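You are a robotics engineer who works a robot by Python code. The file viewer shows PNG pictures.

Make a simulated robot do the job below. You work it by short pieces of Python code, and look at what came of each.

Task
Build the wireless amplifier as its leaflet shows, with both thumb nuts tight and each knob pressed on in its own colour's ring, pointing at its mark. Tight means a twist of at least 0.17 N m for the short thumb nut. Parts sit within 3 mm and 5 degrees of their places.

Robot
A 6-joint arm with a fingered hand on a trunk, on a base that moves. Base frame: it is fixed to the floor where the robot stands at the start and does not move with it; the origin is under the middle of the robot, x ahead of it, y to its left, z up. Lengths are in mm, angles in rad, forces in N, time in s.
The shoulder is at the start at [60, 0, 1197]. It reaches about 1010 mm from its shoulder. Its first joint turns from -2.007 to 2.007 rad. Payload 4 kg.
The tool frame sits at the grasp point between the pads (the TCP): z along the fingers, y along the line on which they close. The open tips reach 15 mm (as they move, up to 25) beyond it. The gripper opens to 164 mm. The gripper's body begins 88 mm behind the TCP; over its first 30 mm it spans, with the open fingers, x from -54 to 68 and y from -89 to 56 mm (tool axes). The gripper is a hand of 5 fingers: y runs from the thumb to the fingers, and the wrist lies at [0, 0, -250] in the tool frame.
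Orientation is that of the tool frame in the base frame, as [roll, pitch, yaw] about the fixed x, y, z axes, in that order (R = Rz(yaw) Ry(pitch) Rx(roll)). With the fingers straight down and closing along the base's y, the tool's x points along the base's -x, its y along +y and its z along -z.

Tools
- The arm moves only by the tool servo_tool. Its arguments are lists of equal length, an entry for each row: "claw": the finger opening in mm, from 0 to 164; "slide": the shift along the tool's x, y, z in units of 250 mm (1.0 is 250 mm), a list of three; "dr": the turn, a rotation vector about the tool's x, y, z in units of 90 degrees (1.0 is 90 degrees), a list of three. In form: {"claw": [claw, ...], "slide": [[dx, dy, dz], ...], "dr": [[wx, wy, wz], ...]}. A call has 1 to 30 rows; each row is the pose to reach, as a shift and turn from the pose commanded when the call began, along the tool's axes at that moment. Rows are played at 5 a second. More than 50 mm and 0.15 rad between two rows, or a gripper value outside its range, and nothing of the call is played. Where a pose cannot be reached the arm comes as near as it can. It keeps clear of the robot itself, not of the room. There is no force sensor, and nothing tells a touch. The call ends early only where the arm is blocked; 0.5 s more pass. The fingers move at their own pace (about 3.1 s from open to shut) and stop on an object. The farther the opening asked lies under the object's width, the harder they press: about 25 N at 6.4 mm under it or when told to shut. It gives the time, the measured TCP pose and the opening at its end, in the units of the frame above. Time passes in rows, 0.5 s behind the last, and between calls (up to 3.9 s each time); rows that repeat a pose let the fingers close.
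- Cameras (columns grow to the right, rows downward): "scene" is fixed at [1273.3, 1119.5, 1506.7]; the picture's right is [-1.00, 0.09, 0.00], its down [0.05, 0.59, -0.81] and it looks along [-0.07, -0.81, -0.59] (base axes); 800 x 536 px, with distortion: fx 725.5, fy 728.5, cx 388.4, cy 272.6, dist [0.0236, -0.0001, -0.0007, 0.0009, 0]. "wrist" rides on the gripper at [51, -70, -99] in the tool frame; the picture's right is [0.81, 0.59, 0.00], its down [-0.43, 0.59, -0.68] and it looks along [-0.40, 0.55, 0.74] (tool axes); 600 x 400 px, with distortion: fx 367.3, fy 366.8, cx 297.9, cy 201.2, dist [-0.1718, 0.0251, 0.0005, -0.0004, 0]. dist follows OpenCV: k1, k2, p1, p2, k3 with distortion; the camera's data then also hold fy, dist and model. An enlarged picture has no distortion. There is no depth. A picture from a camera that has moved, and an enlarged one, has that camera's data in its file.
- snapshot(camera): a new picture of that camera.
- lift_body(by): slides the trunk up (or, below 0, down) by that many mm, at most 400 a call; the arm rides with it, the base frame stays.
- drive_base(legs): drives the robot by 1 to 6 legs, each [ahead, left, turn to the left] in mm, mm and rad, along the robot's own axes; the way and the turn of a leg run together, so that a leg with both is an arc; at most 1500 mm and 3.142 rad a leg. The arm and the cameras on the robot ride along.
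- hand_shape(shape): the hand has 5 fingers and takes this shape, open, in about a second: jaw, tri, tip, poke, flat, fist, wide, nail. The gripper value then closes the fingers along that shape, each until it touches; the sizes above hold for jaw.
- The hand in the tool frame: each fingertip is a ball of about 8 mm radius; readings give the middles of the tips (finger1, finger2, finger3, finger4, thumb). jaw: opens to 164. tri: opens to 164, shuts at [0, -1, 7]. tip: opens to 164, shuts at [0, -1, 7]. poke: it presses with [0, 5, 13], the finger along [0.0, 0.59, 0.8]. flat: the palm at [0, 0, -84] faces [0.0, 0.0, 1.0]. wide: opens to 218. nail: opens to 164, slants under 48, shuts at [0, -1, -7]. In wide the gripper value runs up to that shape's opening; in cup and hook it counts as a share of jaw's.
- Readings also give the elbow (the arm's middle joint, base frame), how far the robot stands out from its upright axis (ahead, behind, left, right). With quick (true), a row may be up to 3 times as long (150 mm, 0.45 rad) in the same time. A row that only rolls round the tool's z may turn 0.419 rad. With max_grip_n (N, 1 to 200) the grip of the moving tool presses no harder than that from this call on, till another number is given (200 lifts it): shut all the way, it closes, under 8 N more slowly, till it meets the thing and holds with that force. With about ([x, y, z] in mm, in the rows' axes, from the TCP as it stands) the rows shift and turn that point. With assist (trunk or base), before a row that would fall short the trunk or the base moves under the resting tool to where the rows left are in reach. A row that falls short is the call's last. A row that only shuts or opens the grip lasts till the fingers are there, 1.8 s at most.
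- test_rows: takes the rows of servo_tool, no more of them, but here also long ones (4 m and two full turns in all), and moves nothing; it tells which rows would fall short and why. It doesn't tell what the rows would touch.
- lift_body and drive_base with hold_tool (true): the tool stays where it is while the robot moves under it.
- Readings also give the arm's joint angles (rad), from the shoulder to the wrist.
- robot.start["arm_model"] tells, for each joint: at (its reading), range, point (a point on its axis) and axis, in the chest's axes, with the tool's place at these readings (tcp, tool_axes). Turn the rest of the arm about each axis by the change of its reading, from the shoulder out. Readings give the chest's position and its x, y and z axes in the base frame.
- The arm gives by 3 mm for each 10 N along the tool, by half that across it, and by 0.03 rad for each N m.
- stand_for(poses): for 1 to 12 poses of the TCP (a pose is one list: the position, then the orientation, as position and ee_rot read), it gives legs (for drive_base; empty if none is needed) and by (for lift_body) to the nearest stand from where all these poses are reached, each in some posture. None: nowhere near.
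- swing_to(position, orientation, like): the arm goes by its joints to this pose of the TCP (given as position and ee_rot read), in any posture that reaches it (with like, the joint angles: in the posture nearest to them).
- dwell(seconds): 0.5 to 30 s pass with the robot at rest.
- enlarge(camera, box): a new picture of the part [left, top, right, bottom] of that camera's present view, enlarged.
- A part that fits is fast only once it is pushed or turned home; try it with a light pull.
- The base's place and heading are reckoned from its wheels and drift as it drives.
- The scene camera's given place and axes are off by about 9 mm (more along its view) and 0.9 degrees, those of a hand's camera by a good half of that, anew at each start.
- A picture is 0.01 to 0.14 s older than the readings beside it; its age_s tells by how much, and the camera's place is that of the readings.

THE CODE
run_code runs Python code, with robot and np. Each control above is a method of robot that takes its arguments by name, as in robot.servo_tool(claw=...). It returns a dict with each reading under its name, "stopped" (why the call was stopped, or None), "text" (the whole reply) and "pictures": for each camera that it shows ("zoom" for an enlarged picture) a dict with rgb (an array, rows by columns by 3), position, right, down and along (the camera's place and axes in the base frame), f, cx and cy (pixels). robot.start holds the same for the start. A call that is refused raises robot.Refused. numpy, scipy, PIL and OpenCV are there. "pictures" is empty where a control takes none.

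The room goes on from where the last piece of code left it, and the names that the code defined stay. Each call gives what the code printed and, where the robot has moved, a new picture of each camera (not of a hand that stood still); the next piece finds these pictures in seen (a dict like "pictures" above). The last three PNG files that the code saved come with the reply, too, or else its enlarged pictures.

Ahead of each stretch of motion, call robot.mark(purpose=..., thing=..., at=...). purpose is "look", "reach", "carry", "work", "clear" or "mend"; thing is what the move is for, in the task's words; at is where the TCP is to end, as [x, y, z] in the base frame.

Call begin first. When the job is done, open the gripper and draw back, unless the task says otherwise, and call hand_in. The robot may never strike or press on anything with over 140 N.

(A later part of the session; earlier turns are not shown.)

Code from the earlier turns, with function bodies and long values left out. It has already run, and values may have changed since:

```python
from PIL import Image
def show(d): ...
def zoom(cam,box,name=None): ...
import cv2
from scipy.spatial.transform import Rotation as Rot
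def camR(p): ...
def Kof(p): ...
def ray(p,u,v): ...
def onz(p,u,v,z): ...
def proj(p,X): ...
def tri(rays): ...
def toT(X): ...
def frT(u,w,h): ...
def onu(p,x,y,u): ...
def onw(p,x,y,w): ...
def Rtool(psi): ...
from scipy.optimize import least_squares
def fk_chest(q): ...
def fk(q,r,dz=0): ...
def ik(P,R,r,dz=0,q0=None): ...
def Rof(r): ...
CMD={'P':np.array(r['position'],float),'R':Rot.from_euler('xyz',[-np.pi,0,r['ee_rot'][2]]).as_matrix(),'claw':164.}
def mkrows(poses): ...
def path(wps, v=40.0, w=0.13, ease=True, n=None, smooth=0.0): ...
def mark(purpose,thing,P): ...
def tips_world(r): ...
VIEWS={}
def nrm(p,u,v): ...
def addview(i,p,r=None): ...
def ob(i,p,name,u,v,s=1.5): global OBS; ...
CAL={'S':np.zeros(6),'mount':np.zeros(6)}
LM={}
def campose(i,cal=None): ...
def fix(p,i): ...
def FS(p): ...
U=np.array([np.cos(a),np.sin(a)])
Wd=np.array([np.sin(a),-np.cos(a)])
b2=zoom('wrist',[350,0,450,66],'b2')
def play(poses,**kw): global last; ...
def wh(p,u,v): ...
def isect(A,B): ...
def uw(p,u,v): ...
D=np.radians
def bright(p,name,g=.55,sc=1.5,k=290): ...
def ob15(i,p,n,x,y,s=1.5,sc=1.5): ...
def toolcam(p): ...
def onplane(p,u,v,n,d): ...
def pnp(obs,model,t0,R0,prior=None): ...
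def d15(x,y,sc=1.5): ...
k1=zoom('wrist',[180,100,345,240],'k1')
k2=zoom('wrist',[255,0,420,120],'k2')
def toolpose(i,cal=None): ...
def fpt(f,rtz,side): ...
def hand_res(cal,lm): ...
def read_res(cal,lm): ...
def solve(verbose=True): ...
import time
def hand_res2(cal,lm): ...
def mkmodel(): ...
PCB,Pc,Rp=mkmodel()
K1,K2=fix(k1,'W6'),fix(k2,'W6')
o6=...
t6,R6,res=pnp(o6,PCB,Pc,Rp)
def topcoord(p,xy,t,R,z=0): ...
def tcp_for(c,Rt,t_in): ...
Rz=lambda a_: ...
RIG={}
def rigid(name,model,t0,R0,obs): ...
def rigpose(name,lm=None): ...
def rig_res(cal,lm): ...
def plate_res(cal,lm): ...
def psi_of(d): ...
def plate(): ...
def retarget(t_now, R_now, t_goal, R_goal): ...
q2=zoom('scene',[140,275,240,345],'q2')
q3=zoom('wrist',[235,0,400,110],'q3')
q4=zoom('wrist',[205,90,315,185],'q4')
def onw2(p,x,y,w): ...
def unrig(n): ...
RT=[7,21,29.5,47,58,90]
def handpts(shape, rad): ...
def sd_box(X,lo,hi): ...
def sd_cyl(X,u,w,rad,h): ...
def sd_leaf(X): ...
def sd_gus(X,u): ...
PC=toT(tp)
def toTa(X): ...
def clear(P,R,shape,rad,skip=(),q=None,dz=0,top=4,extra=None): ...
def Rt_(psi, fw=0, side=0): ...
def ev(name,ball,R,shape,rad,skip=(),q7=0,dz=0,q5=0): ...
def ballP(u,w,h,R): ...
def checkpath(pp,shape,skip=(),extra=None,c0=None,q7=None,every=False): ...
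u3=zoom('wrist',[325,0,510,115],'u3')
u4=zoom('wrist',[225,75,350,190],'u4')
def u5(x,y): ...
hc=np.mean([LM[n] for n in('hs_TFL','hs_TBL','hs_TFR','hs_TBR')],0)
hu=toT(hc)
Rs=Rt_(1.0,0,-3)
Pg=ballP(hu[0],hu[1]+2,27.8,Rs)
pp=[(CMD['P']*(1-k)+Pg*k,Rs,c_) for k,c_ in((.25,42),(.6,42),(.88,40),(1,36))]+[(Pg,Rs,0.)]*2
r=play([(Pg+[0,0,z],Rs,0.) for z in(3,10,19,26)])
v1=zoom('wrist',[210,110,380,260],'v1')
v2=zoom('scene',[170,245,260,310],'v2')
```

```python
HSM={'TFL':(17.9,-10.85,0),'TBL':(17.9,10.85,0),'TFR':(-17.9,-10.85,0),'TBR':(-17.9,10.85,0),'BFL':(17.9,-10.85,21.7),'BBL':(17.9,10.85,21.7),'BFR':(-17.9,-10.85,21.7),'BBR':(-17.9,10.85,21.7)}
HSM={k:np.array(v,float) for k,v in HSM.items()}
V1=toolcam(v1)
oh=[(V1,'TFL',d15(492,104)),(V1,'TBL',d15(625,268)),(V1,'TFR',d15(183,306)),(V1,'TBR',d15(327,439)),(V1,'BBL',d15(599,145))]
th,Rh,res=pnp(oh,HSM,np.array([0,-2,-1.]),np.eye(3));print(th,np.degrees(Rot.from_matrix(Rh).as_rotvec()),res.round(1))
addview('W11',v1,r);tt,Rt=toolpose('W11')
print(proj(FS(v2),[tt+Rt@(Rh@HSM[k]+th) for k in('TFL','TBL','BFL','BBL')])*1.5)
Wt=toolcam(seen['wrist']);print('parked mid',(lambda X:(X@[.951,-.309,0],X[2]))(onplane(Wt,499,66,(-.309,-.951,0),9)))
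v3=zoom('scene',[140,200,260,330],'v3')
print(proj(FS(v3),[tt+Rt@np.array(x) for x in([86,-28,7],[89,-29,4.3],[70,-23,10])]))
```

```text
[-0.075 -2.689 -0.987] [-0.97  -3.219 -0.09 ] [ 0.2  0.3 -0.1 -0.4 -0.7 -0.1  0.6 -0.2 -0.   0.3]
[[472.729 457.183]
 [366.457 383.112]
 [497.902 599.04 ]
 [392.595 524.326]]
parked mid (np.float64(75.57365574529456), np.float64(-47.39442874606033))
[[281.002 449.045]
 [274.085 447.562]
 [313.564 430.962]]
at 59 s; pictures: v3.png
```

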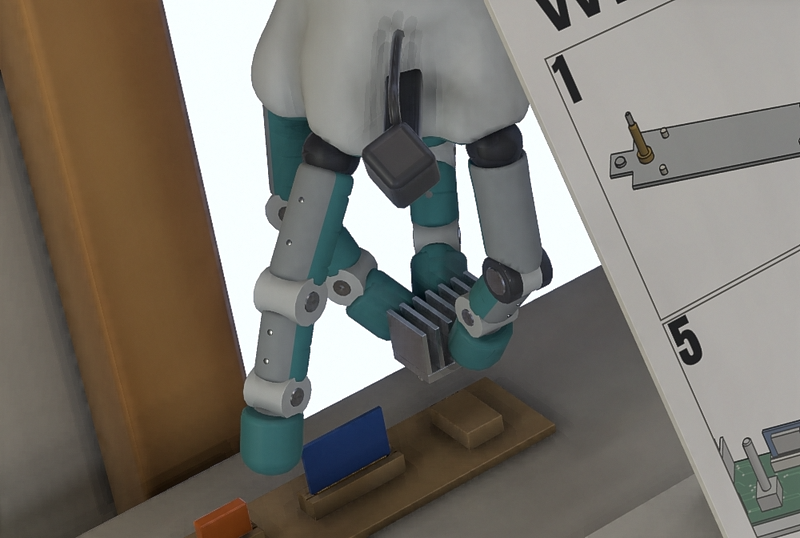

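```python
print('pin tip',onw2(FS(q2),*u5(680,551),443.6))
RT0=list(RT)
_hp=handpts
def handpts(shape,rad):
    if shape!='tri2': return _hp(shape,rad)
    a1,l1=_hp('tri',rad);a2,l2=_hp('jaw',90);a3,l3=_hp('jaw',75)
    k=[i for i,l in enumerate(l2) if l[0] in '14']
    return np.vstack([a1,a2[k],a3[k]]),l1+[l2[i]+'s' for i in k]+[l3[i]+'ss' for i in k]
tp,Rq=rigpose('pcb')
Rgoal=Rq@Rot.from_rotvec([0,0,np.pi]).as_matrix()
def sinkgoal(lift): return Rq@np.array([44,11.9,-1-21.7-lift])+tp
Rn=Rgoal@Rh.T;OFFa=frT(2.0,3.6,-2.2)-frT(0,0,0)
Pn=sinkgoal(12)-Rn@th+OFFa;print(toT(Pn))
wps=[(frT(472,447,190),Rs,0),(frT(470,428,318),Rs,0),(frT(445,310,330),Rt_(42),0),(frT(412,175,285),Rt_(100),0),(frT(395,122,170),Rt_(155,0,2),0),(Pn+[0,0,45],Rn,0),(Pn,Rn,0)]
pp=path(wps,v=40,w=0.14,smooth=0.8)
held=np.array([[*(Rh@np.array([x,y,z])+th),1] for x in(-18,18) for y in(-11,11) for z in(0,22)])
CMD['claw']=22;pq=[(P,R,22) for P,R,c_ in pp];checkpath(pq,'tri2',skip=('sink_r',),extra=held,every=True);CMD['claw']=0
print(robot.test_rows(**mkrows(pp[:30]))['text'])
```

```text
pin tip [483.821 443.6     7.637]
[392.71  119.058  44.708]
0 [469. 445.  75.] 22 [-0.09  1.08  0.    1.15  0.07  0.9   0.05] 0.0 (15.6, 'wall', '30')
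1 [469. 445. 104.] 22 [-0.09  1.03  0.    1.17  0.06  0.93  0.05] 0.0 (16.3, 'wall', '30')
2 [469. 444. 144.] 22 [-0.09  0.96  0.    1.19  0.06  0.98  0.05] 0.0 (17.3, 'wall', '30')
3 [469. 442. 184.] 22 [-0.09  0.9   0.    1.2   0.06  1.04  0.06] 0.0 (13.1, 'bar', 'palm')
4 [468. 438. 223.] 22 [-0.09  0.83  0.    1.21  0.06  1.09  0.06] 0.0 (16.8, 'bar', 'palm')
5 [468. 432. 263.] 22 [-0.09  0.77  0.    1.22  0.06  1.15  0.06] 0.0 (20.0, 'bar', '30')
6 [467. 425. 300.] 22 [-0.09  0.71  0.    1.22  0.06  1.2   0.07] 0.0 (27.5, 'bar', '30')
7 [464. 410. 319.] 22 [-0.09  0.65  0.    1.27  0.05  1.22 -0.01] 0.0 (46.3, 'bar', '30')
8 [459. 388. 323.] 22 [-0.09  0.58  0.    1.37  0.04  1.19 -0.14] 0.0 (53.1, 'leaflet', '12ss')
9 [454. 365. 325.] 22 [-0.09  0.51  0.    1.47  0.03  1.16 -0.28] 0.0 (45.0, 'leaflet', 'held')
10 [450. 342. 328.] 22 [-0.09  0.44  0.    1.57  0.02  1.13 -0.41] 0.0 (38.1, 'leaflet', 'held')
11 [445. 319. 330.] 22 [-0.09  0.38  0.    1.66  0.01  1.11 -0.55] 0.0 (40.3, 'leaflet', 'held')
12 [440. 299. 328.] 22 [-0.09  0.32  0.    1.74  0.    1.08 -0.68] 0.0 (40.7, 'leaflet', 'held')
13 [436. 280. 323.] 22 [-0.09  0.28  0.    1.81  0.    1.05 -0.83] 0.0 (39.3, 'leaflet', 'held')
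14 [431. 261. 316.] 22 [-0.08  0.24  0.    1.89  0.    1.01 -0.97] 0.0 (35.0, 'leaflet', '42s')
15 [426. 243. 310.] 22 [-0.07  0.2   0.    1.96  0.    0.98 -1.12] 0.0 (29.0, 'leaflet', '42s')
16 [422. 224. 304.] 22 [-0.07  0.16  0.    2.02  0.    0.96 -1.26] 0.0 (26.8, 'leaflet', '42s')
17 [417. 205. 298.] 22 [-0.06  0.12  0.    2.09  0.    0.93 -1.41] 0.0 (30.4, 'leaflet', '42s')
18 [413. 187. 292.] 22 [-0.05  0.09  0.    2.15  0.    0.9  -1.56] 0.0 (30.8, 'leaflet', '42')
19 [409. 172. 283.] 22 [-0.05  0.06  0.    2.21 -0.    0.87 -1.7 ] 0.0 (30.5, 'leaflet', '42')
20 [406. 162. 268.] 22 [-0.04  0.07  0.    2.25 -0.01  0.83 -1.84] 0.0 (29.4, 'leaflet', '42')
21 [404. 154. 251.] 22 [-0.04  0.08  0.    2.28 -0.01  0.78 -1.97] 0.0 (28.9, 'leaflet', '42')
22 [401. 147. 234.] 22 [-0.04  0.1   0.    2.32 -0.02  0.73 -2.11] 0.0 (30.2, 'leaflet', '42')
23 [399. 139. 218.] 22 [-0.04  0.12  0.    2.35 -0.03  0.68 -2.24] 0.0 (33.4, 'leaflet', '42')
24 [396. 131. 201.] 22 [-0.03  0.14  0.    2.38 -0.04  0.62 -2.37] 0.0 (38.5, 'leaflet', '42')
25 [394. 124. 184.] 22 [-0.03  0.17  0.    2.41 -0.06  0.57 -2.5 ] 0.0 (45.1, 'leaflet', '42')
26 [392. 118. 165.] 22 [-0.03  0.21  0.    2.43 -0.08  0.5  -2.62] 0.0 (49.8, 'leaflet', '42')
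27 [391. 116. 141.] 22 [-0.03  0.28  0.    2.43 -0.11  0.43 -2.73] 0.0 (50.3, 'leaflet', '42')
28 [390. 116. 115.] 22 [-0.04  0.36  0.    2.43 -0.15  0.35 -2.82] 0.0 (34.7, 'shB', 'held')
29 [390. 115.  87.] 22 [-0.04  0.45  0.    2.42 -0.22  0.26 -2.88] 0.0 (9.7, 'shB', '32')
30 [390. 115.  60.] 22 [-0.04  0.53  0.    2.4  -0.29  0.2  -2.81] 0.0 (-0.3, 'shB', '32')
31 [390. 115.  46.] 22 [-0.04  0.58  0.    2.39 -0.34  0.17 -2.75] 0.0 (-0.3, 'shB', '32')
rows 32 worst [((-0.3, 'shB', '32'), 30), ((-0.3, 'shB', '32'), 31), ((9.7, 'shB', '32'), 29)] end q [-0.04  0.58  0.    2.39 -0.34  0.17 -2.75]
every row is in reach
fingertips at the last pose, as now bent (base frame): [[1160.0, 325.0, 886.0], [1187.0, 411.0, 880.0], [1200.0, 424.0, 879.0], [1293.0, 451.0, 878.0], [1217.0, 394.0, 880.0]]
at 59 s; pictures: scene, wrist
```

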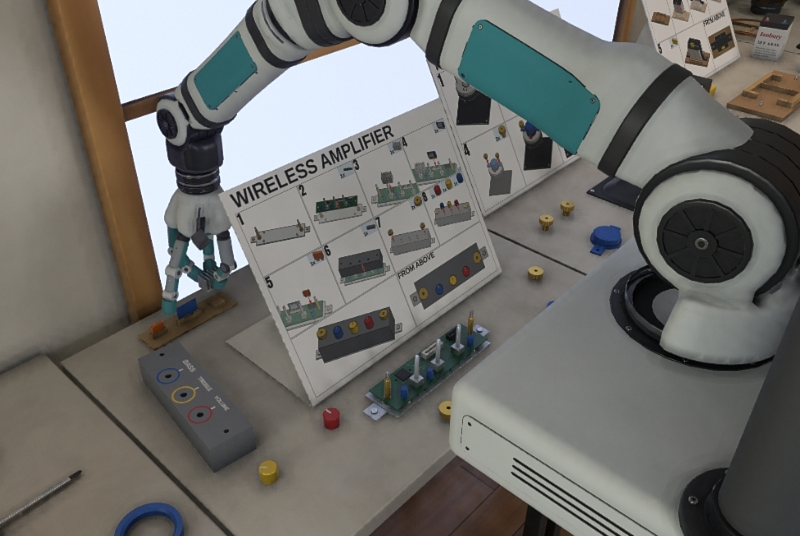

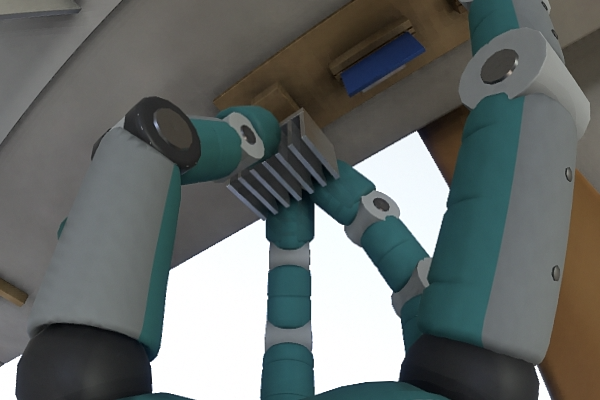

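```python
w3=np.r_[Wd,0];u3v=np.r_[U,0];Zv=np.array([0,0,1.])
Pn=sinkgoal(14)-Rn@th+OFFa+2.5*w3
wps=[(frT(472,445,190),Rs,0),(frT(470,426,315),Rs,0),(frT(445,310,328),Rt_(46),0),(frT(412,175,285),Rt_(104),0),(frT(395,125,170),Rt_(162,0,2),0),(Pn+45*Zv+2*w3,Rn,0),(Pn,Rn,0)]
pp=path(wps,v=43,w=0.143,smooth=0.8,n=30)
pq=[(P,R,22) for P,R,c_ in pp];CMD['claw']=22;OFF=OFFa;checkpath(pq,'tri2',skip=('sink_r',),extra=held);CMD['claw']=0
Pp=[CMD['P']]+[x[0] for x in pp];Rp_=[CMD['R']]+[x[1] for x in pp]
print(max(np.linalg.norm(Pp[i+1]-Pp[i]) for i in range(30)),max(Rot.from_matrix(Rp_[i].T@Rp_[i+1]).magnitude() for i in range(30)))
mark('carry','heat sink',Pn)
r=play(pp);print(r['fingertips'],r['joint angles'])
x1=zoom('wrist',[200,60,400,260],'x1');bright(x1,'x1',g=.8,k=280)
x2=zoom('scene',[365,320,455,400],'x2');bright(x2,'x2',g=.8,k=280)
```

```text
rows 30 worst [((2.3, 'shB', '32'), 29), ((2.6, 'shB', '32'), 28), ((14.9, 'bar', 'palm'), 3)] end q [-0.04  0.57  0.    2.38 -0.32  0.18 -2.77]
44.10892995831222 0.14668783683810868
t 65.6 cmd [392.708 121.559  46.708] meas-cmd [-2.374 -5.222  2.792] drot [-0.004  0.     0.001] width 20.7 chest z 1210.8 q7 -2.784 {}
[[89.0, -29.3, 4.3], [11.4, 14.7, 5.8], [-9.5, 12.6, 6.4], [-95.0, -31.3, 2.6], [-0.5, -19.0, 6.6]] [-0.044, 0.569, 0.0, 2.386, -0.309, 0.185, -2.784]
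at 66 s; pictures: scene, wrist, x1.png, x2.png
```

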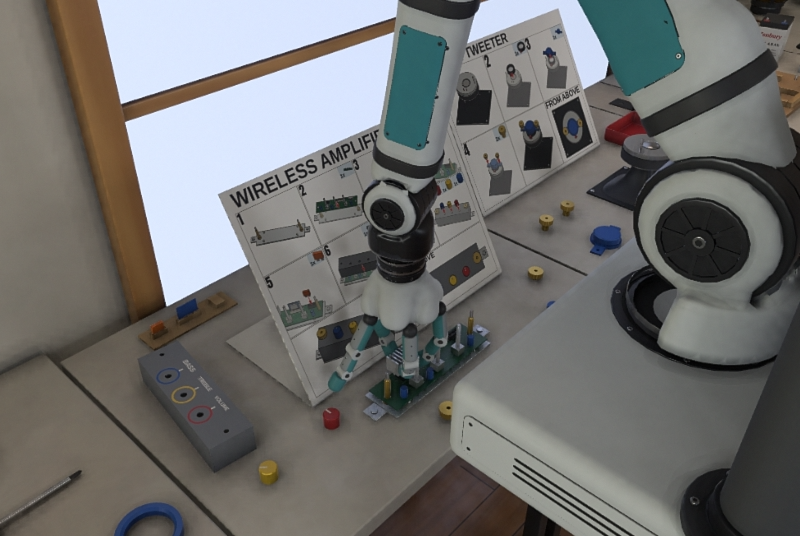

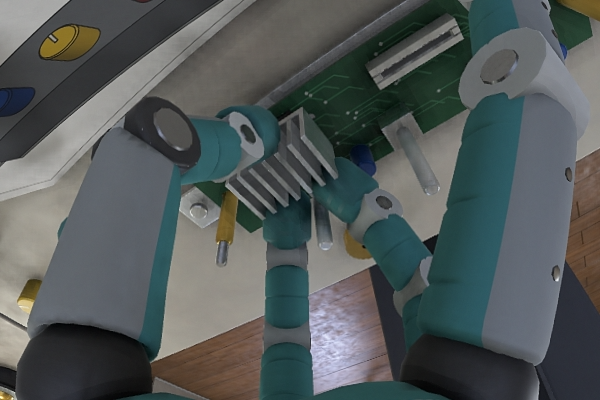

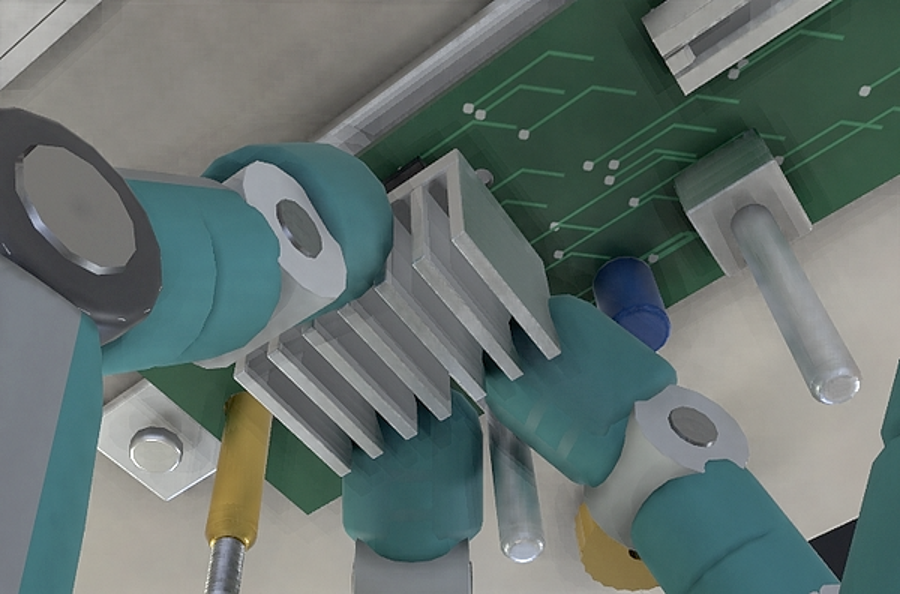

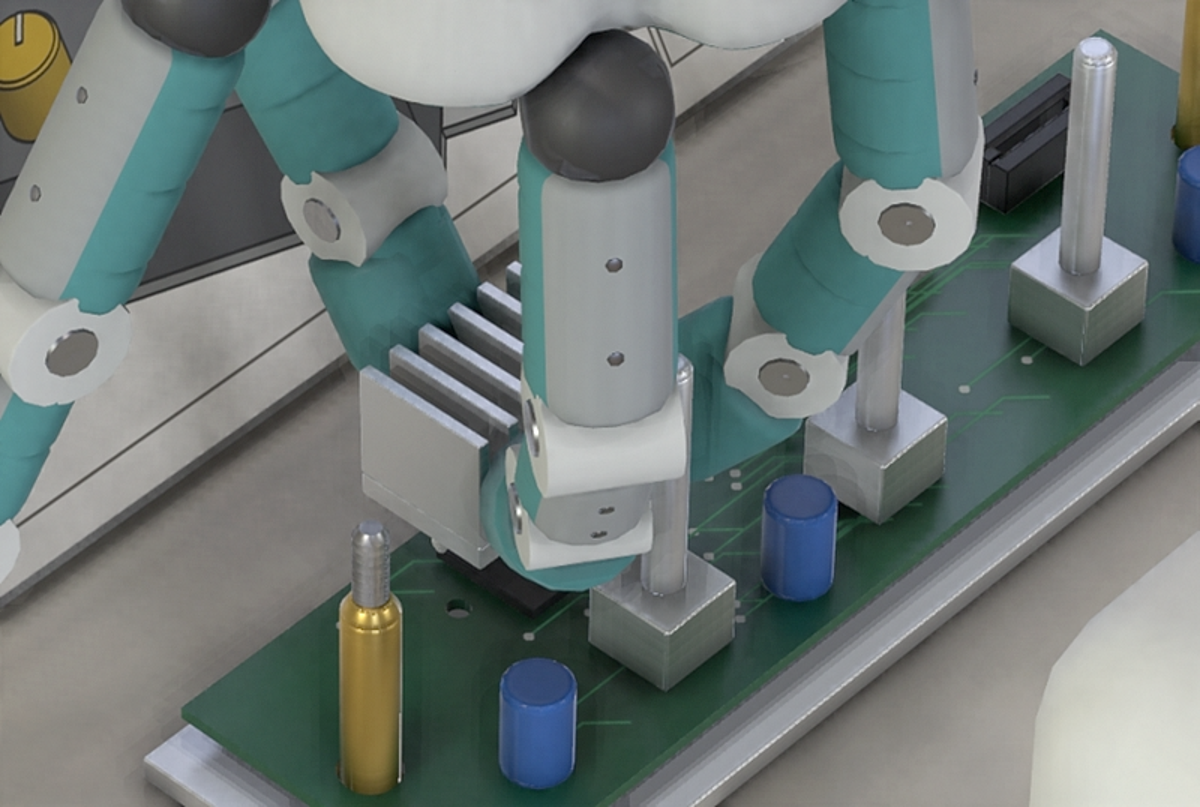

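```python
from scipy import ndimage as ndi
def blobs(p,amin=15,amax=900):
    im=cv2.GaussianBlur(p['rgb'].astype(np.float32),(0,0),1.0);Rr,G,B=im[...,0],im[...,1],im[...,2]
    bg=cv2.medianBlur(p['rgb'][...,0].copy(),41).astype(np.float32);bgG=cv2.medianBlur(p['rgb'][...,1].copy(),41).astype(np.float32)
    d=Rr-bg;m=(d>np.maximum(14,0.35*bg))&(Rr>0.8*G)&(bgG>1.15*bg)
    L,n=ndi.label(m);out=[]
    for k,sl in enumerate(ndi.find_objects(L)):
        mm=L[sl]==k+1;A=mm.sum();hh,ww=mm.shape
        if amin<=A<=amax and max(hh,ww)<2.2*min(hh,ww) and A>0.55*hh*ww:
            wt=d[sl]*mm;yy,xx=np.mgrid[sl];out.append((float((wt*xx).sum()/wt.sum()),float((wt*yy).sum()/wt.sum()),int(A)))
    return out
# pad map from the earlier straight views
tp,Rq=rigpose('pcb');cand=[]
for p,vi,t_,R_ in[(q3,'W9',tp,Rq),(q4,'W9',tp,Rq)]:
    for x,y,A in blobs(p): cand.append(topcoord(fix(p,vi),(x,y),t_,R_))
o6n=[(fix(k1 if p is K1 else k2,'W6'),n,xy) for p,n,xy in o6];t6,R6,res=pnp(o6n,PCB,t6,R6)
for p in(k1,k2):
    for x,y,A in blobs(p): cand.append(topcoord(fix(p,'W6'),(x,y),t6,R6))
cand=np.array(cand);PADS=[]
for c_ in cand:
    grp=cand[np.linalg.norm(cand-c_,axis=1)<0.7]
    if not any(np.linalg.norm(q_-c_)<0.9 for q_ in PADS): PADS.append(grp.mean(0));print(grp.mean(0)[:2],len(grp),np.ptp(grp,axis=0)[:2])
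for k,q_ in enumerate(PADS): PCB['a%d'%k]=q_
def padobs(p,vi,tol=14,s_=1.0):
    tp,Rq=rigpose('pcb');Bl=np.array([b[:2] for b in blobs(p)]);pr=proj(fix(p,vi),np.array(PADS)@Rq.T+tp)
    best=None
    for b in Bl:
        for q_ in pr:
            sh=b-q_
            if np.linalg.norm(sh)>tol*2.5: continue
            dd=np.linalg.norm(pr[:,None]+sh-Bl[None],axis=2);sc=(dd.min(1)<4.5).sum()
            if best is None or sc>best[0]: best=(sc,sh,dd)
    sc,sh,dd=best;print('pads',sc,'of',len(Bl),'shift',sh)
    return [(vi,'a%d'%k,nrm(p,*Bl[dd[k].argmin()]),s_/p['f']) for k in range(len(PADS)) if dd[k].min()<4.5]
addview('W12',x1,r);VIEWS['W12']['use']=True
x3=zoom('wrist',[300,10,480,160],'x3')
RIG['pcb']['obs']+=padobs(x3,'W12')
def pcbob(vi,p,d,s_=1.5,sc=1.5): RIG['pcb']['obs']+=[(vi,n,nrm(p,*d15(*xy,sc)),s_/p['f']) for n,xy in d.items()]
pcbob('W12',x1,dict(p_shB=(523,549),p_shY=(841,389),cFL=(309,514),p_sFL=(686,95)),1.)
pcbob('S',x2,dict(p_hsL=(458,607),cBL=(181,711),p_shR=(1096,46)),1.)
tt,Rt=toolpose('W12')
ow=[('W12',x1,n,d15(*xy),1.) for n,xy in dict(TFL=(463,231),TBL=(561,353),TFR=(234,376),TBR=(341,477),BFL=(456,148),BBL=(543,265)).items()]
osn=[('S',x2,n,d15(*xy),1.2) for n,xy in dict(TFR=(360,371),TBR=(479,449),BFR=(363,491),BBR=(481,570)).items()]
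rigid('hs',HSM,tt+Rt@th,Rt@Rh,ow+osn)
unrig('pcb7')
t0=time.time();s=solve();print(time.time()-t0);print(rig_res(CAL,LM)[-66:].round(1))
tp,Rq=rigpose('pcb');ts_,Rs_=rigpose('hs');tt,Rt=toolpose('W12')
print('sink in pcb',Rq.T@(ts_-tp),np.degrees(Rot.from_matrix(Rq.T@Rs_@Rot.from_rotvec([0,0,np.pi]).as_matrix()).as_rotvec()))
print('pins',[Rq.T@(Rs_@np.array([x,0,27.8])+ts_-tp) for x in(-14,14)],PCB['p_hsL'],PCB['p_hsR'])
print('in hand',Rt.T@(ts_-tt),np.degrees(Rot.from_matrix(Rt.T@Rs_).as_rotvec()),'tool',toT(tt),toT(CMD['P']))
```

```text
[ 63.285 -12.043] 1 [0. 0.]
[55.63   1.185] 2 [0.002 0.035]
[71.358 20.799] 2 [0.048 0.042]
[57.436 10.39 ] 1 [0. 0.]
[ 31.849 -14.762] 2 [0.034 0.029]
[65.363 22.163] 2 [0.029 0.039]
[27.41  -6.063] 2 [0.01  0.002]
[25.246 -1.027] 2 [0.037 0.002]
[13.212 -5.201] 2 [0.   0.04]
[14.397  0.304] 2 [0.    0.017]
[15.748  4.301] 2 [0.007 0.011]
[12.569  2.146] 2 [0.001 0.02 ]
[20.778 14.298] 2 [0.003 0.   ]
[24.121 20.583] 2 [0.023 0.104]
[-2.445  7.477] 4 [0.054 0.037]
[-8.803  4.316] 3 [0.055 0.015]
[-10.932  22.681] 1 [0. 0.]
[-22.309  -9.794] 1 [0. 0.]
[-32.992 -12.282] 1 [0. 0.]
[46.636 -1.342] 1 [0. 0.]
[ 35.123 -16.55 ] 1 [0. 0.]
[ 33.52  -17.139] 1 [0. 0.]
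[  3.437 -18.424] 1 [0. 0.]
[24.984 22.44 ] 1 [0. 0.]
[-7.95   3.902] 1 [0. 0.]
pads 11 of 16 shift [0.568 9.039]
cost 71.677457142529 n 618
S [20.406  9.555 -8.424] [  8.329 -40.15  -31.163]
mount [ 2.954  2.511 -5.039] [-2.696  6.873 -3.405]
W8 [-0.069  0.746  0.527] [ 0.31  -0.65   1.172]
W9 [-0.532  0.63  -0.027] [0.164 0.568 1.46 ]
W10 [-0.589 -0.357 -0.566] [-0.74   0.394  0.125]
W12 [ 0.464 -0.804  0.501] [ 0.68   0.958 -1.021]
9.270279884338379
[-0.2  2.  -1.   1.6 -0.8 -0.9 -0.5 -0.3 -0.1  1.3  0.4 -0.   0.6  0.1  0.6  0.   0.5 -0.1  0.4 -0.   0.4 -0.1  0.5  0.1  0.7  0.4 -0.1 -0.6  0.1 -0.2  0.5
  0.4 -0.1 -0.1 -1.2 -0.2 -1.9  0.7 -0.9  0.1  0.4  0.2 -0.5 -2.2 -0.6  1.5  0.6  0.1 -0.7  0.2 -1.   0.4 -1.3 -0.3  0.3  0.2 -0.3 -1.   1.1 -0.1  1.  -0.6
  0.5  0.7  0.1 -0.1]
sink in pcb [ 44.512  14.659 -36.982] [ 0.678 -0.327  0.968]
pins [array([58.354, 14.565, -9.103]), array([30.359, 14.093, -9.266])] [57.96  11.927  0.   ] [29.997 11.87   0.   ]
in hand [-0.327 -3.417 -1.132] [-1.414 -2.92   0.641] tool [391.245 116.954  49.458] [392.708 121.559  46.708]
at 66 s; pictures: x3.png
```

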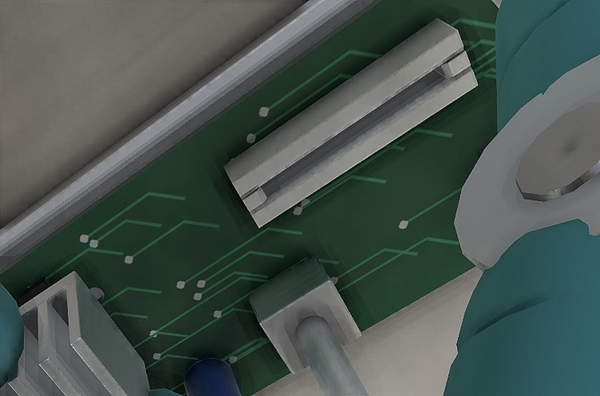

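```python
Rgoal=Rq@Rot.from_rotvec([0,0,np.pi]).as_matrix()
def sinkgoal(lift): return Rq@np.array([43.98,11.9,-1-21.7-lift])+tp
P1,R1=retarget(ts_,Rs_,sinkgoal(7.2),Rgoal)
r=play([(P1+5*Zv,R1,0),(P1+1.5*Zv,R1,0),(P1,R1,0)]);print(r['fingertips'],r['joint angles'])
x4=zoom('wrist',[200,60,400,260],'x4');bright(x4,'x4',g=.8,k=280)
x5=zoom('scene',[365,320,455,400],'x5');bright(x5,'x5',g=.8,k=280)
x6=zoom('wrist',[300,10,480,160])
```

```text
t 66.4 cmd [392.193 118.836  39.646] meas-cmd [-1.747 -4.198  1.954] drot [-0.001  0.005  0.003] width 20.7 chest z 1210.8 q7 -2.721 {}
[[89.0, -29.3, 4.3], [11.4, 14.7, 5.8], [-9.5, 12.6, 6.4], [-95.0, -31.3, 2.6], [-0.5, -19.0, 6.6]] [-0.04, 0.588, 0.0, 2.395, -0.387, 0.143, -2.721]
at 66 s; pictures: scene, wrist, x4.png, x5.png
```

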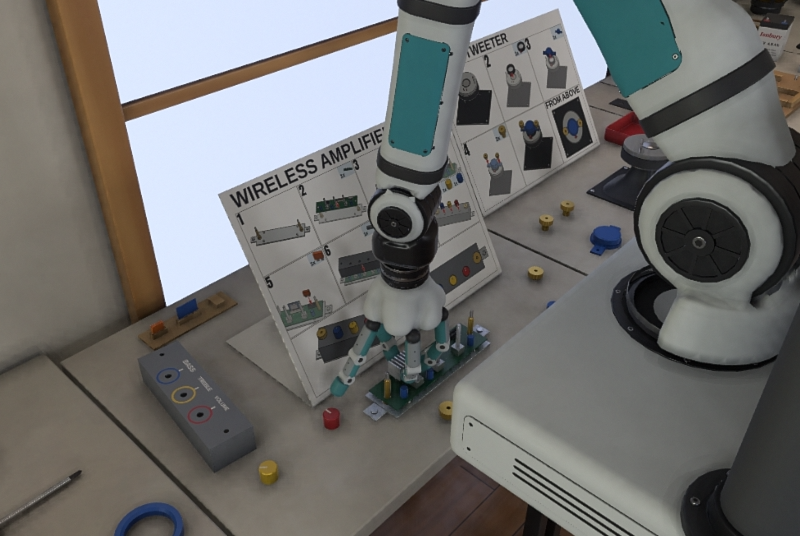

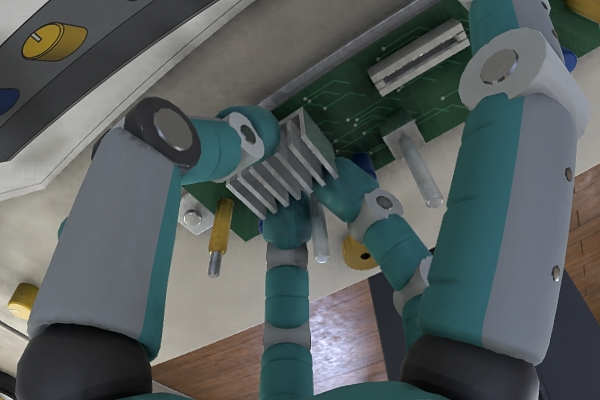

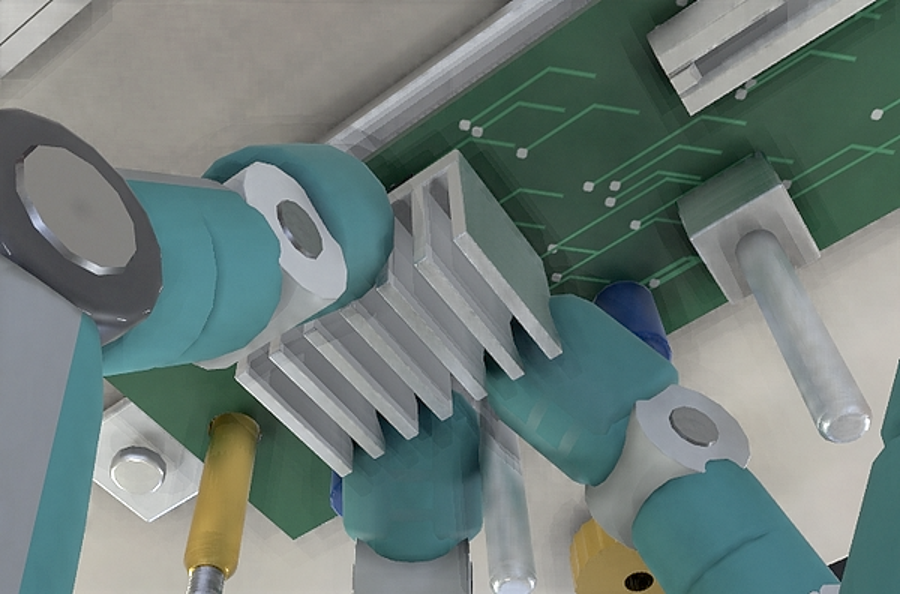

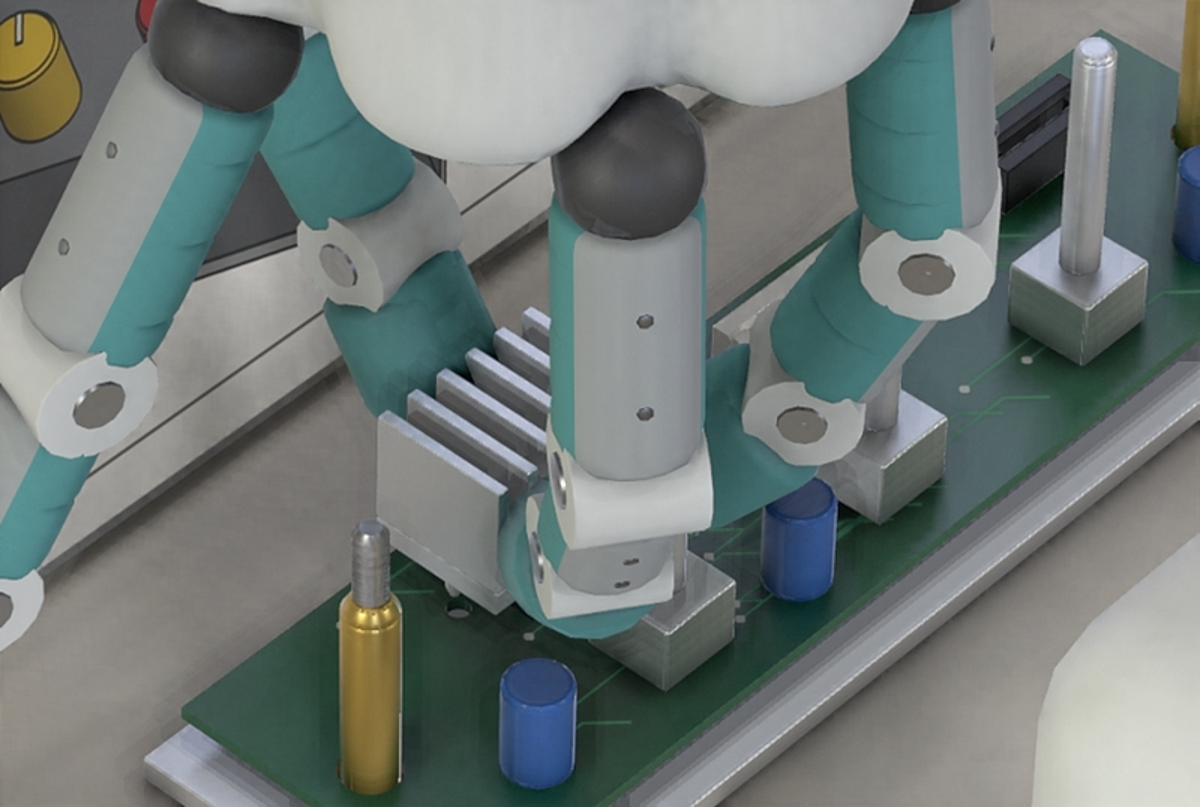

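```python
unrig('hs')
def localfit(vi,pobs,model=None,mobs=(),t0=None,R0=None,prior=None,world=()):
    # the hand camera's pose from board features, and a held part's pose from both cameras; the rest of the fit stays fixed
    tp,Rq=rigpose('pcb');cS=campose('S')
    def f(x):
        cal=dict(CAL);cal[vi]=x[:6];cw=campose(vi,cal);res=[x[:6]/np.array([.8,.8,.8,.003,.003,.003])]
        for i,n,xy,s_ in pobs:
            X=cw[1].T@(Rq@PCB[n]+tp-cw[0]);res.append((X[:2]/X[2]-xy)/s_)
        for Xw,xy,s_ in world:
            X=cw[1].T@(Xw-cw[0]);res.append((X[:2]/X[2]-xy)/s_)
        if model is not None:
            R=Rot.from_rotvec(x[9:]).as_matrix()@R0;t=x[6:9]
            for i,n,xy,s_ in mobs:
                c_=cS if i=='S' else cw;X=c_[1].T@(R@model[n]+t-c_[0]);res.append((X[:2]/X[2]-xy)/s_)
            if prior is not None: res.append(prior(t,R,cal))
        return np.concatenate(res)
    x0=np.zeros(6) if model is None else np.r_[np.zeros(6),t0,0,0,0]
    s=least_squares(f,x0,x_scale=np.tile([1,1,1,.002,.002,.002],len(x0)//6),loss='soft_l1',f_scale=2.);CAL[vi]=s.x[:6]
    print('view',s.x[:3],s.x[3:6]*1000,'res',s.fun[6:].round(1))
    if model is not None: return s.x[6:9],Rot.from_rotvec(s.x[9:]).as_matrix()@R0
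def mo(vi,p,d,s_=1.,sc=1.5): return [(vi,n,nrm(p,*d15(*xy,sc)),s_/p['f']) for n,xy in d.items()]
addview('W13',x4,r)
po=padobs(x6,'W13')+mo('W13',x4,dict(p_shY=(850,427),cFL=(293,541),p_sFL=(690,115)))
mob=mo('W13',x4,dict(TFL=(465,231),TBL=(563,353),TFR=(236,376),TBR=(343,477),BFL=(457,148),BBL=(545,265)))+mo('S',x5,dict(TFR=(377,416),TBR=(497,496),BFR=(377,537),BBR=(496,616)),1.2)
tt,Rt=toolpose('W13')
ts_,Rs_=localfit('W13',po,HSM,mob,tt+Rt@th,Rt@Rh)
def rep_sink():
    print('sink in pcb',Rq.T@(ts_-tp),np.degrees(Rot.from_matrix(Rq.T@Rs_@Rot.from_rotvec([0,0,np.pi]).as_matrix()).as_rotvec()))
    print('pins',[Rq.T@(Rs_@np.array([x,0,27.8])+ts_-tp) for x in(-14,14)],PCB['p_hsL'],PCB['p_hsR'])
rep_sink()
```

```text
pads 11 of 16 shift [-2.552  9.467]
view [ 0.179 -1.043 -0.034] [-2.22   1.929 -0.726] res [ 0.1  0.4  0.6  0.   0.5 -0.1  0.4 -0.1  0.4 -0.   0.4 -0.   0.3  0.2  0.4  0.6 -0.4 -0.8  0.1 -0.4  0.2  0.4 -0.9 -0.2 -0.8 -0.2 -0.3  0.2  0.6 -0.2 -0.7
 -0.1 -0.6  0.5 -1.1 -0.1  0.7  0.5 -0.6 -0.9  0.5  0.8  0.6 -0.5  0.3  0.   0.2 -0.4]
sink in pcb [ 43.799  12.543 -29.629] [-0.078 -0.091  0.072]
pins [array([57.755, 12.598, -1.807]), array([29.755, 12.563, -1.851])] [57.96  11.927  0.   ] [29.997 11.87   0.   ]
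at 66 s; pictures: none, as the robot has not moved
```

```python
P2,R2=retarget(ts_,Rs_,sinkgoal(6.9),Rs_)
mark('work','heat sink',P2-8.5*Zv)
r=play([(P2-z*Zv,R2,0) for z in(0,0.8,2,3.5,5,6.5,7.7,8.5)]);print(r['fingertips'],r['joint angles'])
x7=zoom('wrist',[200,60,400,260],'x7');bright(x7,'x7',g=.8,k=280)
x8=zoom('scene',[365,320,455,400],'x8');bright(x8,'x8',g=.8,k=280)
x9=zoom('wrist',[300,10,480,160])
```

```text
t 68.5 cmd [392.369 118.191  31.116] meas-cmd [-1.669 -5.255  7.684] drot [-0.004  0.005  0.004] width 21.7 chest z 1212.7 q7 -2.7 {}
[[89.0, -29.3, 4.3], [11.9, 13.1, 5.3], [-7.2, 12.9, 4.4], [-95.0, -31.3, 2.6], [-0.5, -19.0, 6.6]] [-0.042, 0.604, 0.0, 2.389, -0.407, 0.136, -2.7]
at 68 s; pictures: scene, wrist, x7.png, x8.png
```

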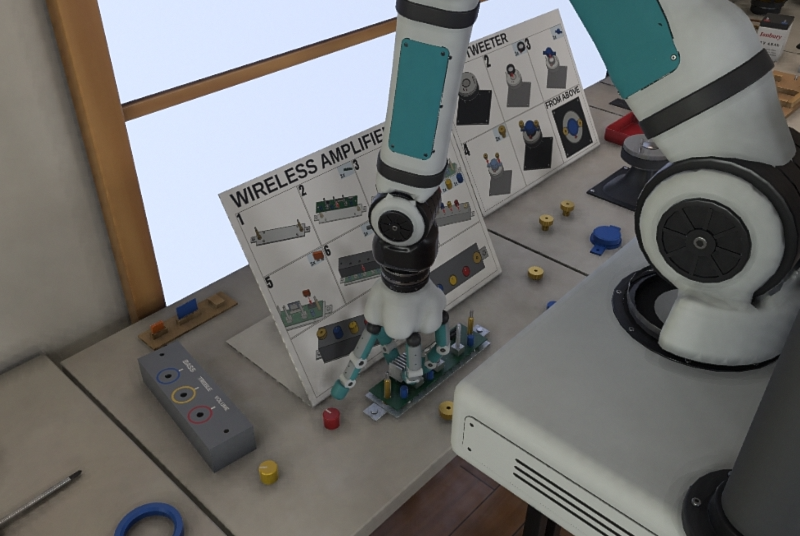

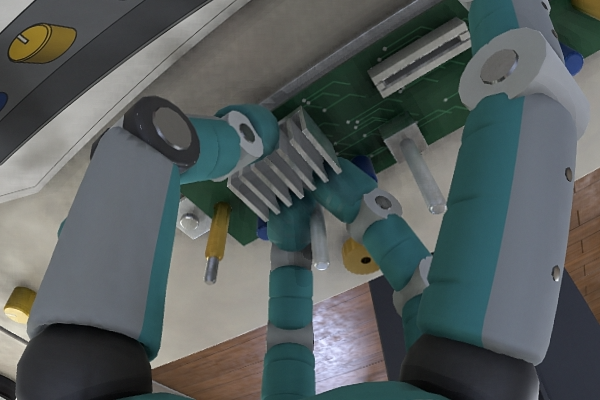

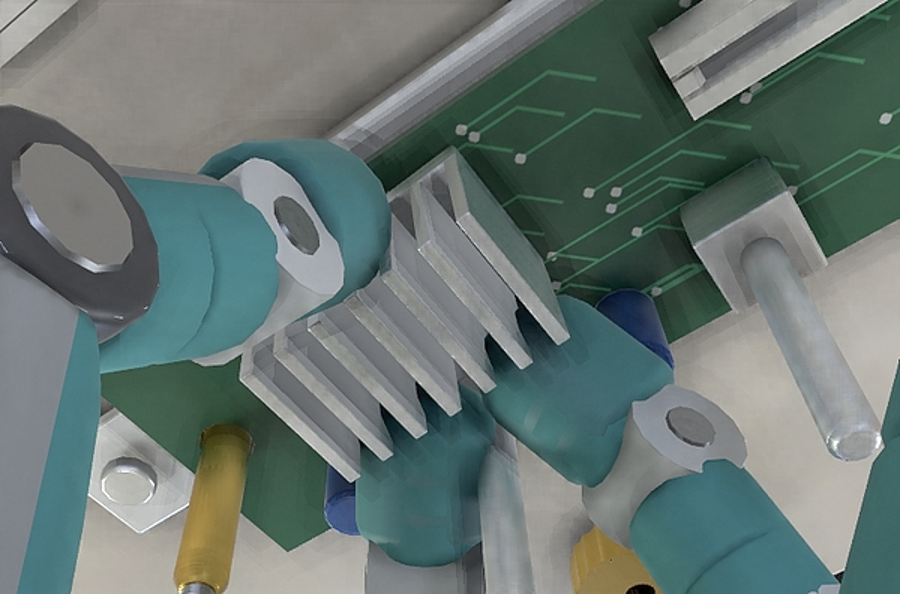

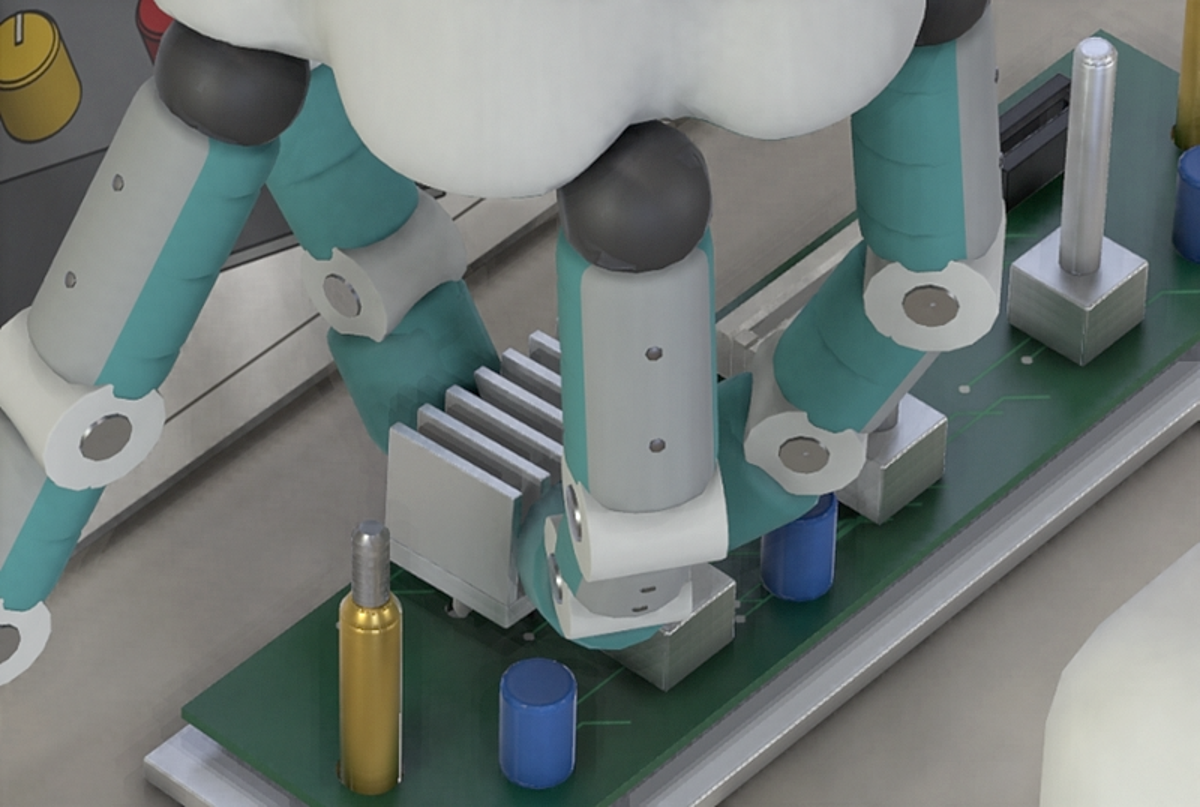

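```python
addview('W14',x7,r)
po=padobs(x9,'W14')+mo('W14',x7,dict(p_shY=(858,447),cFL=(288,552),p_sFL=(695,121)))
mob=mo('W14',x7,dict(TFL=(468,213),TBL=(570,337),TFR=(239,380),TBR=(350,483),BFL=(454,146)))+mo('S',x8,dict(TFR=(389,427),TBR=(513,501),BFR=(384,554),BBR=(506,629)),1.2)
tt,Rt=toolpose('W14')
ts_,Rs_=localfit('W14',po,HSM,mob,tt+Rt@th,Rt@Rh)
rep_sink()
y1=zoom('scene',[385,365,415,390],'y1');Image.fromarray(y1['rgb']).point(lambda x:min(255,int((x/255)**.6*300))).save('y1.png');print(y1['f'])
print(proj(FS(y1),[Rq@PCB['p_hsL']+tp,Rs_@np.array([-14,0,27.8])+ts_,Rs_@np.array([-14,0,21.7])+ts_]))
```

```text
pads 11 of 15 shift [-8.259  5.224]
view [-1.089 -0.786 -0.247] [0.098 0.135 0.394] res [-0.4  0.   0.1  0.2  0.5  0.1  0.3  0.   0.3  0.1  0.3 -0.   0.3  0.2  0.4  0.7 -0.1 -0.5  0.2 -0.   0.2  0.6  0.2 -1.  -1.6 -0.1 -1.2 -0.3  0.6  0.5 -0.3
  0.8  0.2 -0.2  0.1 -0.4 -1.  -0.8  0.4  0.3 -0.  -1.   0.   1.  -0.1 -0.4]
sink in pcb [ 42.24   12.077 -26.336] [ 1.817  4.707 -1.392]
pins [array([58.459, 10.847,  0.202]), array([30.561, 11.49 ,  2.51 ])] [57.96  11.927  0.   ] [29.997 11.87   0.   ]
11361.8
[[337.866 311.22 ]
 [343.065 321.84 ]
 [345.88  266.739]]
at 68 s; pictures: y1.png
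```

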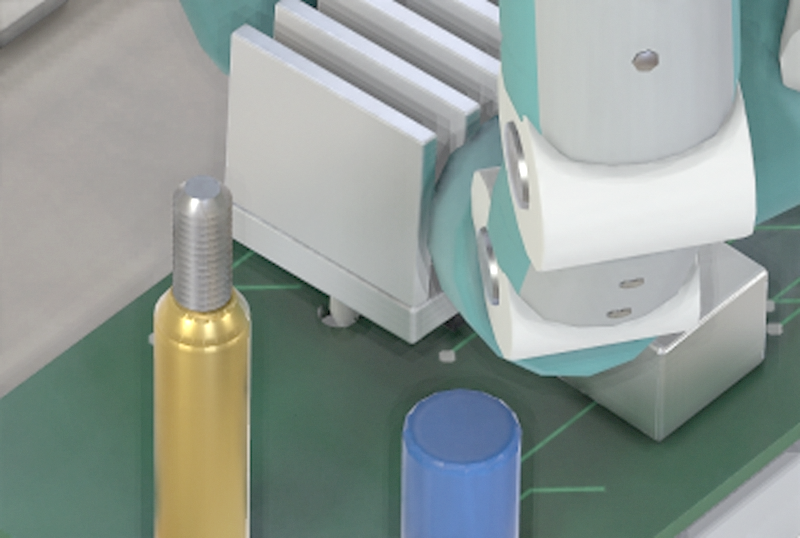

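```python
P3=CMD['P']+3.8*Zv;R3=Rz(D(-1.4))@CMD['R'];sh=-0.7*u3v+1.2*w3
mark('mend','heat sink',P3+sh)
r=play([(P3,CMD['R'],0),(P3+sh*.5,R3,0),(P3+sh,R3,0),(P3+sh-1*Zv,R3,0)]);print(r['fingertips'],r['joint angles'])
x7=zoom('wrist',[200,60,400,260]);bright(x7,'x7',g=.8,k=280)
x8=zoom('scene',[365,320,455,400]);bright(x8,'x8',g=.7,k=290)
x9=zoom('wrist',[300,10,480,160])
```

```text
t 69.6 cmd [391.669 119.391  33.916] meas-cmd [-2.287 -4.947  4.284] drot [-0.004  0.     0.002] width 21.3 chest z 1212.7 q7 -2.716 {}
[[89.0, -29.3, 4.3], [10.1, 12.7, 5.9], [-7.3, 12.6, 4.8], [-95.0, -31.3, 2.6], [-0.5, -19.0, 6.6]] [-0.038, 0.604, 0.0, 2.384, -0.374, 0.141, -2.716]
at 70 s; pictures: scene, wrist, x7.png, x8.png
```

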